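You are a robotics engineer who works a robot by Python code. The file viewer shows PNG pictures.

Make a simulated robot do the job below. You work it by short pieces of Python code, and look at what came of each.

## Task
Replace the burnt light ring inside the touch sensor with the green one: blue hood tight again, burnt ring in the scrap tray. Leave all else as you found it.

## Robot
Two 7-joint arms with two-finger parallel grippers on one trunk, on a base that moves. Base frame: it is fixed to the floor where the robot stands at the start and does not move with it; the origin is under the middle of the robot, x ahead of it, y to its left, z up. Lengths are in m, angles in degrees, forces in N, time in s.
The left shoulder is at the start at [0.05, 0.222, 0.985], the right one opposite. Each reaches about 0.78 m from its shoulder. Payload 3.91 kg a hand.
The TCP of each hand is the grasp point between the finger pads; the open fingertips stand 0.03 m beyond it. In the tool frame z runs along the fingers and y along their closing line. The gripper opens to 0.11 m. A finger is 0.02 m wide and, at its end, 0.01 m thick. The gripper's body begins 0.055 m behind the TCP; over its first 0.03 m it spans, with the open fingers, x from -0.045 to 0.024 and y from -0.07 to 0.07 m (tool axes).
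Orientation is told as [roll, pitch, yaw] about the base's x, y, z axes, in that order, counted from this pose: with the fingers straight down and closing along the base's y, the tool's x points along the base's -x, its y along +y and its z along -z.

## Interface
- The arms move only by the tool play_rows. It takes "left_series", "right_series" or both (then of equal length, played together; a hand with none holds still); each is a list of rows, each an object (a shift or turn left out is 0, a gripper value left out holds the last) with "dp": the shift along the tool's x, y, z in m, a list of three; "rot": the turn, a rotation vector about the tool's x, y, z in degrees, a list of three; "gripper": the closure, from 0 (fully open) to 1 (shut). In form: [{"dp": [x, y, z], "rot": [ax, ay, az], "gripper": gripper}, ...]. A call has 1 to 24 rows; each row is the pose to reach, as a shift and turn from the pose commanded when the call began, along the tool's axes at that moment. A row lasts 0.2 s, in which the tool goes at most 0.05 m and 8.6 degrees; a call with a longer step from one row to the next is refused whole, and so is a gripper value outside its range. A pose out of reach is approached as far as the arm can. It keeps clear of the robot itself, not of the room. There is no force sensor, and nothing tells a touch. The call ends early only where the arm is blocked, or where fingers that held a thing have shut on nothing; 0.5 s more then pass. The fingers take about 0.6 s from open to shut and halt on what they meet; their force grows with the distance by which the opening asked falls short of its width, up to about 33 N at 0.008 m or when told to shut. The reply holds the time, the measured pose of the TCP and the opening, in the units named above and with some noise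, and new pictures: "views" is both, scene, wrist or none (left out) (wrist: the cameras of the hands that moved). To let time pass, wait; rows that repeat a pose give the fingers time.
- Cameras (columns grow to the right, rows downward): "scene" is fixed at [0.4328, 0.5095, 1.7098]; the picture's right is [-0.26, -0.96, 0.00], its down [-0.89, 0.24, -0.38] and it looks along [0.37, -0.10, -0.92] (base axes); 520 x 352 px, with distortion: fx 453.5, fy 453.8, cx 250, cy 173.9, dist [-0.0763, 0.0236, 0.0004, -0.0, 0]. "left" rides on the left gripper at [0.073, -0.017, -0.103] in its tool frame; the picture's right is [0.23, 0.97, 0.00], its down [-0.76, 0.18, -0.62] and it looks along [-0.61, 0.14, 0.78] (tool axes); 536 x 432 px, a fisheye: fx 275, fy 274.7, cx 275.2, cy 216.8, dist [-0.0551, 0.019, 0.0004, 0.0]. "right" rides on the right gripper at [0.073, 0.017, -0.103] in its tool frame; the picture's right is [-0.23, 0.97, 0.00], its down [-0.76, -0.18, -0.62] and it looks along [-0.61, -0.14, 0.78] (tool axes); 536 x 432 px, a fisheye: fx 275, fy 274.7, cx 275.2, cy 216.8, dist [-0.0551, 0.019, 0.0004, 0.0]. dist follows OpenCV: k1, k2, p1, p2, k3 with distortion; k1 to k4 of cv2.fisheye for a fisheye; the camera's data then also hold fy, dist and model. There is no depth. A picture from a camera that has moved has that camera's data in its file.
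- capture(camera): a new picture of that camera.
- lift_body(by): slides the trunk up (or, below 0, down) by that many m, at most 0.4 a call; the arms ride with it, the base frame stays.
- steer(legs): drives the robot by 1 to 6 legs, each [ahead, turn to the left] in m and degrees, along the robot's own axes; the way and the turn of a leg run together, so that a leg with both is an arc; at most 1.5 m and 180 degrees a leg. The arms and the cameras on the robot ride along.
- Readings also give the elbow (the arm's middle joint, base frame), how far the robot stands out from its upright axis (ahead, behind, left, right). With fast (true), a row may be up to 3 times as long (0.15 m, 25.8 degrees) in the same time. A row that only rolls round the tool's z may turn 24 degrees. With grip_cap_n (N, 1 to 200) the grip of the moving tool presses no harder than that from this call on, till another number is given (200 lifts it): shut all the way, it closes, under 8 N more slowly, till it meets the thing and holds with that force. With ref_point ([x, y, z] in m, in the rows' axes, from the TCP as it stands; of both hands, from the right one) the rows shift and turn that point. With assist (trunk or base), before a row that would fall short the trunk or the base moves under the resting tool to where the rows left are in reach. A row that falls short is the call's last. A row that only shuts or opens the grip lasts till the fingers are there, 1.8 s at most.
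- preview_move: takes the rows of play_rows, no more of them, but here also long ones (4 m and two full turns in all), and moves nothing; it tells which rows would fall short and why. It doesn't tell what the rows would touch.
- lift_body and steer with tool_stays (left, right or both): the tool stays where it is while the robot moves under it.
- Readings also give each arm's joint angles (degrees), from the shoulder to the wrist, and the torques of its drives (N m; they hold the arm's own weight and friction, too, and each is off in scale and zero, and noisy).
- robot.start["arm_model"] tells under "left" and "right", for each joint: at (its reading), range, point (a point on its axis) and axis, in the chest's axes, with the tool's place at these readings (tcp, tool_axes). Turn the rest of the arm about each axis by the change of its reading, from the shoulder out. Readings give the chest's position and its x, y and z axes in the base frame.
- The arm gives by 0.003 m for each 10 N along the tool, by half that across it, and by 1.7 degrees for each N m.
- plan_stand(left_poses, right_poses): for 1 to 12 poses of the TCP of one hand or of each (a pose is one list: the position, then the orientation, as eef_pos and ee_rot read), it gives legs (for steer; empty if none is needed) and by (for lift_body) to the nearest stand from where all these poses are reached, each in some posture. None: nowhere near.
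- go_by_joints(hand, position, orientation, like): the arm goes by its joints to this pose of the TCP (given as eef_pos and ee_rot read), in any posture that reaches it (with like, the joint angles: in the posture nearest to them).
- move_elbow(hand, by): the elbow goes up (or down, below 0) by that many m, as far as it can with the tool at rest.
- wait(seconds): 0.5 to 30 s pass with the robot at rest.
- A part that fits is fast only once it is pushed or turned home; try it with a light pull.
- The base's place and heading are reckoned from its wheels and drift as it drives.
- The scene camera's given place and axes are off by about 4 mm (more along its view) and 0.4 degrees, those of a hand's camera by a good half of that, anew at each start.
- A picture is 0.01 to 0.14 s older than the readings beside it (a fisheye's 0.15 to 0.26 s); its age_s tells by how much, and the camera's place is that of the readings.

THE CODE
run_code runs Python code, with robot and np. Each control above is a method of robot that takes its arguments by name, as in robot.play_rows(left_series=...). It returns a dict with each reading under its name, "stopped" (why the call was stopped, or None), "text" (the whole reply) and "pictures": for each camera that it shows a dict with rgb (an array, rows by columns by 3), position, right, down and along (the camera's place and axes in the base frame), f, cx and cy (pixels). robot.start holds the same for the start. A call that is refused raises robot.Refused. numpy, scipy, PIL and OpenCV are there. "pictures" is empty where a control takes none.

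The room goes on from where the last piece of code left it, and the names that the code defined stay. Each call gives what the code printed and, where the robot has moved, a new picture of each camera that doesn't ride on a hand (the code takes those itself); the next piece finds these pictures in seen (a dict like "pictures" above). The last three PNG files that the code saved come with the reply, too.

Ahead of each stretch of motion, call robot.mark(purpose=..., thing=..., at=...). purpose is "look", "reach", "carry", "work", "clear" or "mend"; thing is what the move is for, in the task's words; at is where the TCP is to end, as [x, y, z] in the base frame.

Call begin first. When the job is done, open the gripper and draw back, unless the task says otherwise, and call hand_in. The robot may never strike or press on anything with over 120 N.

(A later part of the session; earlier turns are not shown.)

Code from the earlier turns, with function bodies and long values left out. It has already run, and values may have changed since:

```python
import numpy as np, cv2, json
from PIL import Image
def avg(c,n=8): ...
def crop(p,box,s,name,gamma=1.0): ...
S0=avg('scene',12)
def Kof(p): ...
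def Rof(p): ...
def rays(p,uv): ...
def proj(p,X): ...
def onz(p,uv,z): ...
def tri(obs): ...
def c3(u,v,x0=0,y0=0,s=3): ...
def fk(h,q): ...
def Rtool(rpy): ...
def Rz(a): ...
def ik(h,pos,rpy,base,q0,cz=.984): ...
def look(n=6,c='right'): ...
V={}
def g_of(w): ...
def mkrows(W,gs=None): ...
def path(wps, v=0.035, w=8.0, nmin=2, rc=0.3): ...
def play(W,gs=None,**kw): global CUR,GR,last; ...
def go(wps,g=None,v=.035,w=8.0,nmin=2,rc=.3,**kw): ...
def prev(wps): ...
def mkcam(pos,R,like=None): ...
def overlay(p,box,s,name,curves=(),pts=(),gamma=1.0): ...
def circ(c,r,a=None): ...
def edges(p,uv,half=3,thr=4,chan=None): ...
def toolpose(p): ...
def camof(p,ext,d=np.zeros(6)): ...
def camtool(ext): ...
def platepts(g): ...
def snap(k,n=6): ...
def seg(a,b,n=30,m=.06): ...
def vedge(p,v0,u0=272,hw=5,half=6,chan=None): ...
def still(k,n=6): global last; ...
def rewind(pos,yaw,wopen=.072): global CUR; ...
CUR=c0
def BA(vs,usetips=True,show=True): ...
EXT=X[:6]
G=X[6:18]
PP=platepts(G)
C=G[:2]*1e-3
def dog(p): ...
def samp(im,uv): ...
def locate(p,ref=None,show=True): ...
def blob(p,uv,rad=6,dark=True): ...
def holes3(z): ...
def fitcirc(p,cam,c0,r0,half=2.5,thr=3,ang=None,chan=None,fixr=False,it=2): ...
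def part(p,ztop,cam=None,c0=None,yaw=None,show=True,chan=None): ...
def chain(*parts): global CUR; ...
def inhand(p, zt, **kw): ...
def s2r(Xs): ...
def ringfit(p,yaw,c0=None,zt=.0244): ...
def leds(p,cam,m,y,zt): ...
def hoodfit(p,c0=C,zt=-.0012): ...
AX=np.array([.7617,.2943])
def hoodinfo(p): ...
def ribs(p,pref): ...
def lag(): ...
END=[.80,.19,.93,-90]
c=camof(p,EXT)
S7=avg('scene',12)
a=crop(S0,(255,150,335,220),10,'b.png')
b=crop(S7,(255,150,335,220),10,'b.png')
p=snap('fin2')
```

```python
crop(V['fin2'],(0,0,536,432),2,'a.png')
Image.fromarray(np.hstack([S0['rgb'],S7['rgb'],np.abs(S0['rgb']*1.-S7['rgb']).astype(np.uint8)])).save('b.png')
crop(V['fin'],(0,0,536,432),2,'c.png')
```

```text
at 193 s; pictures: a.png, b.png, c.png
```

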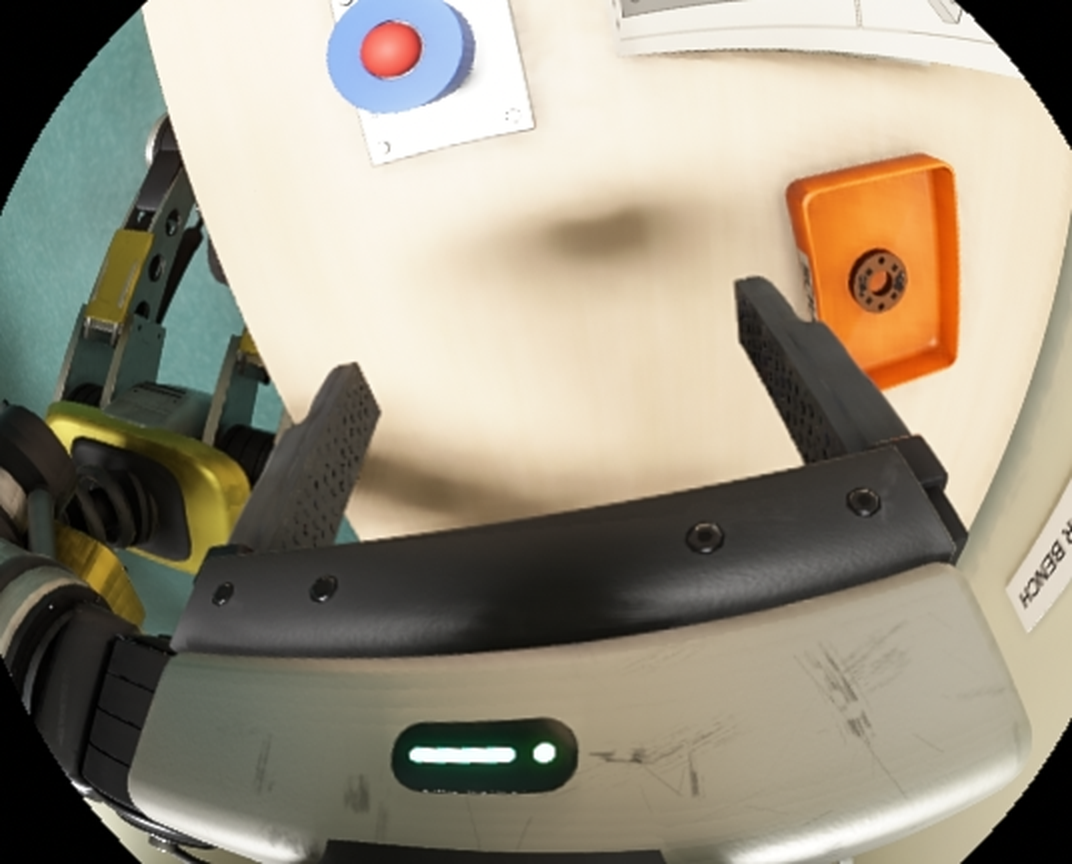

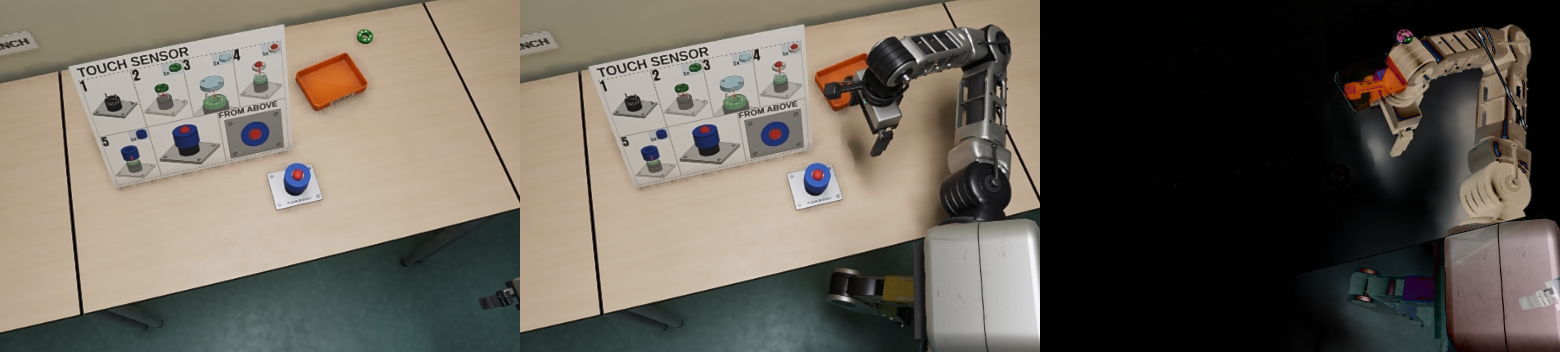

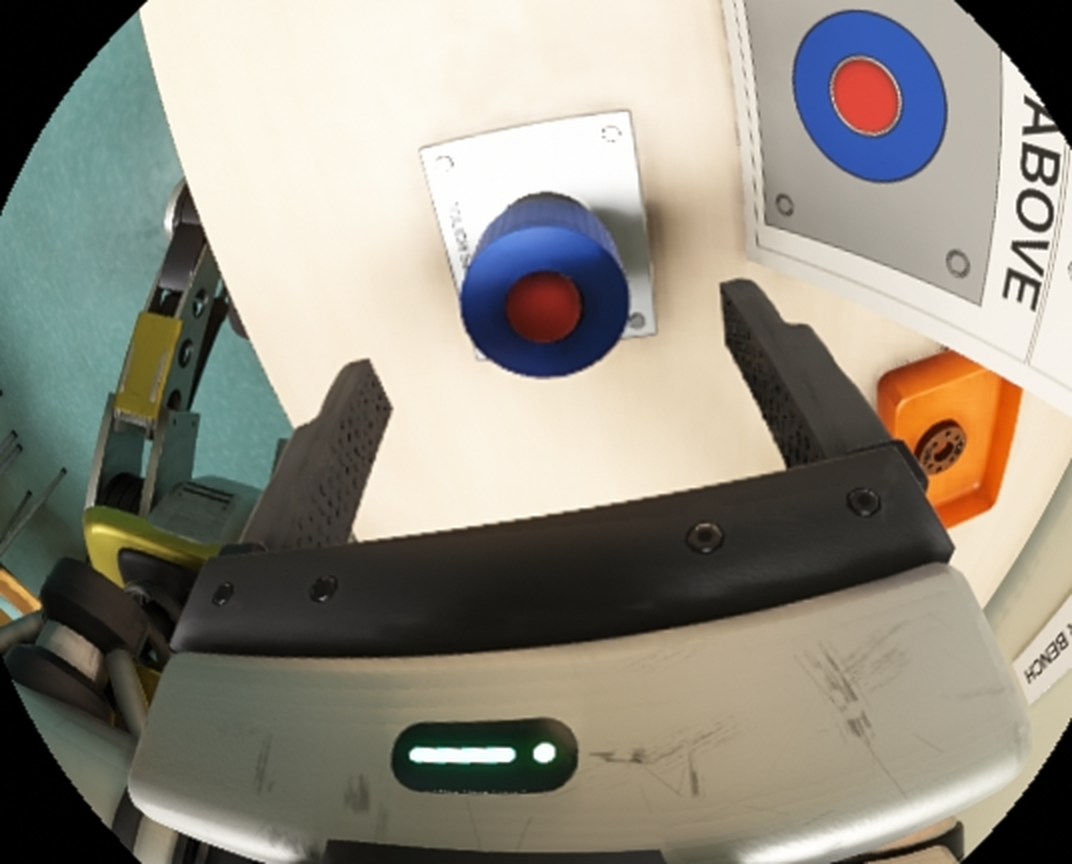

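Request:
hand_in()

```text
Handed in.
```

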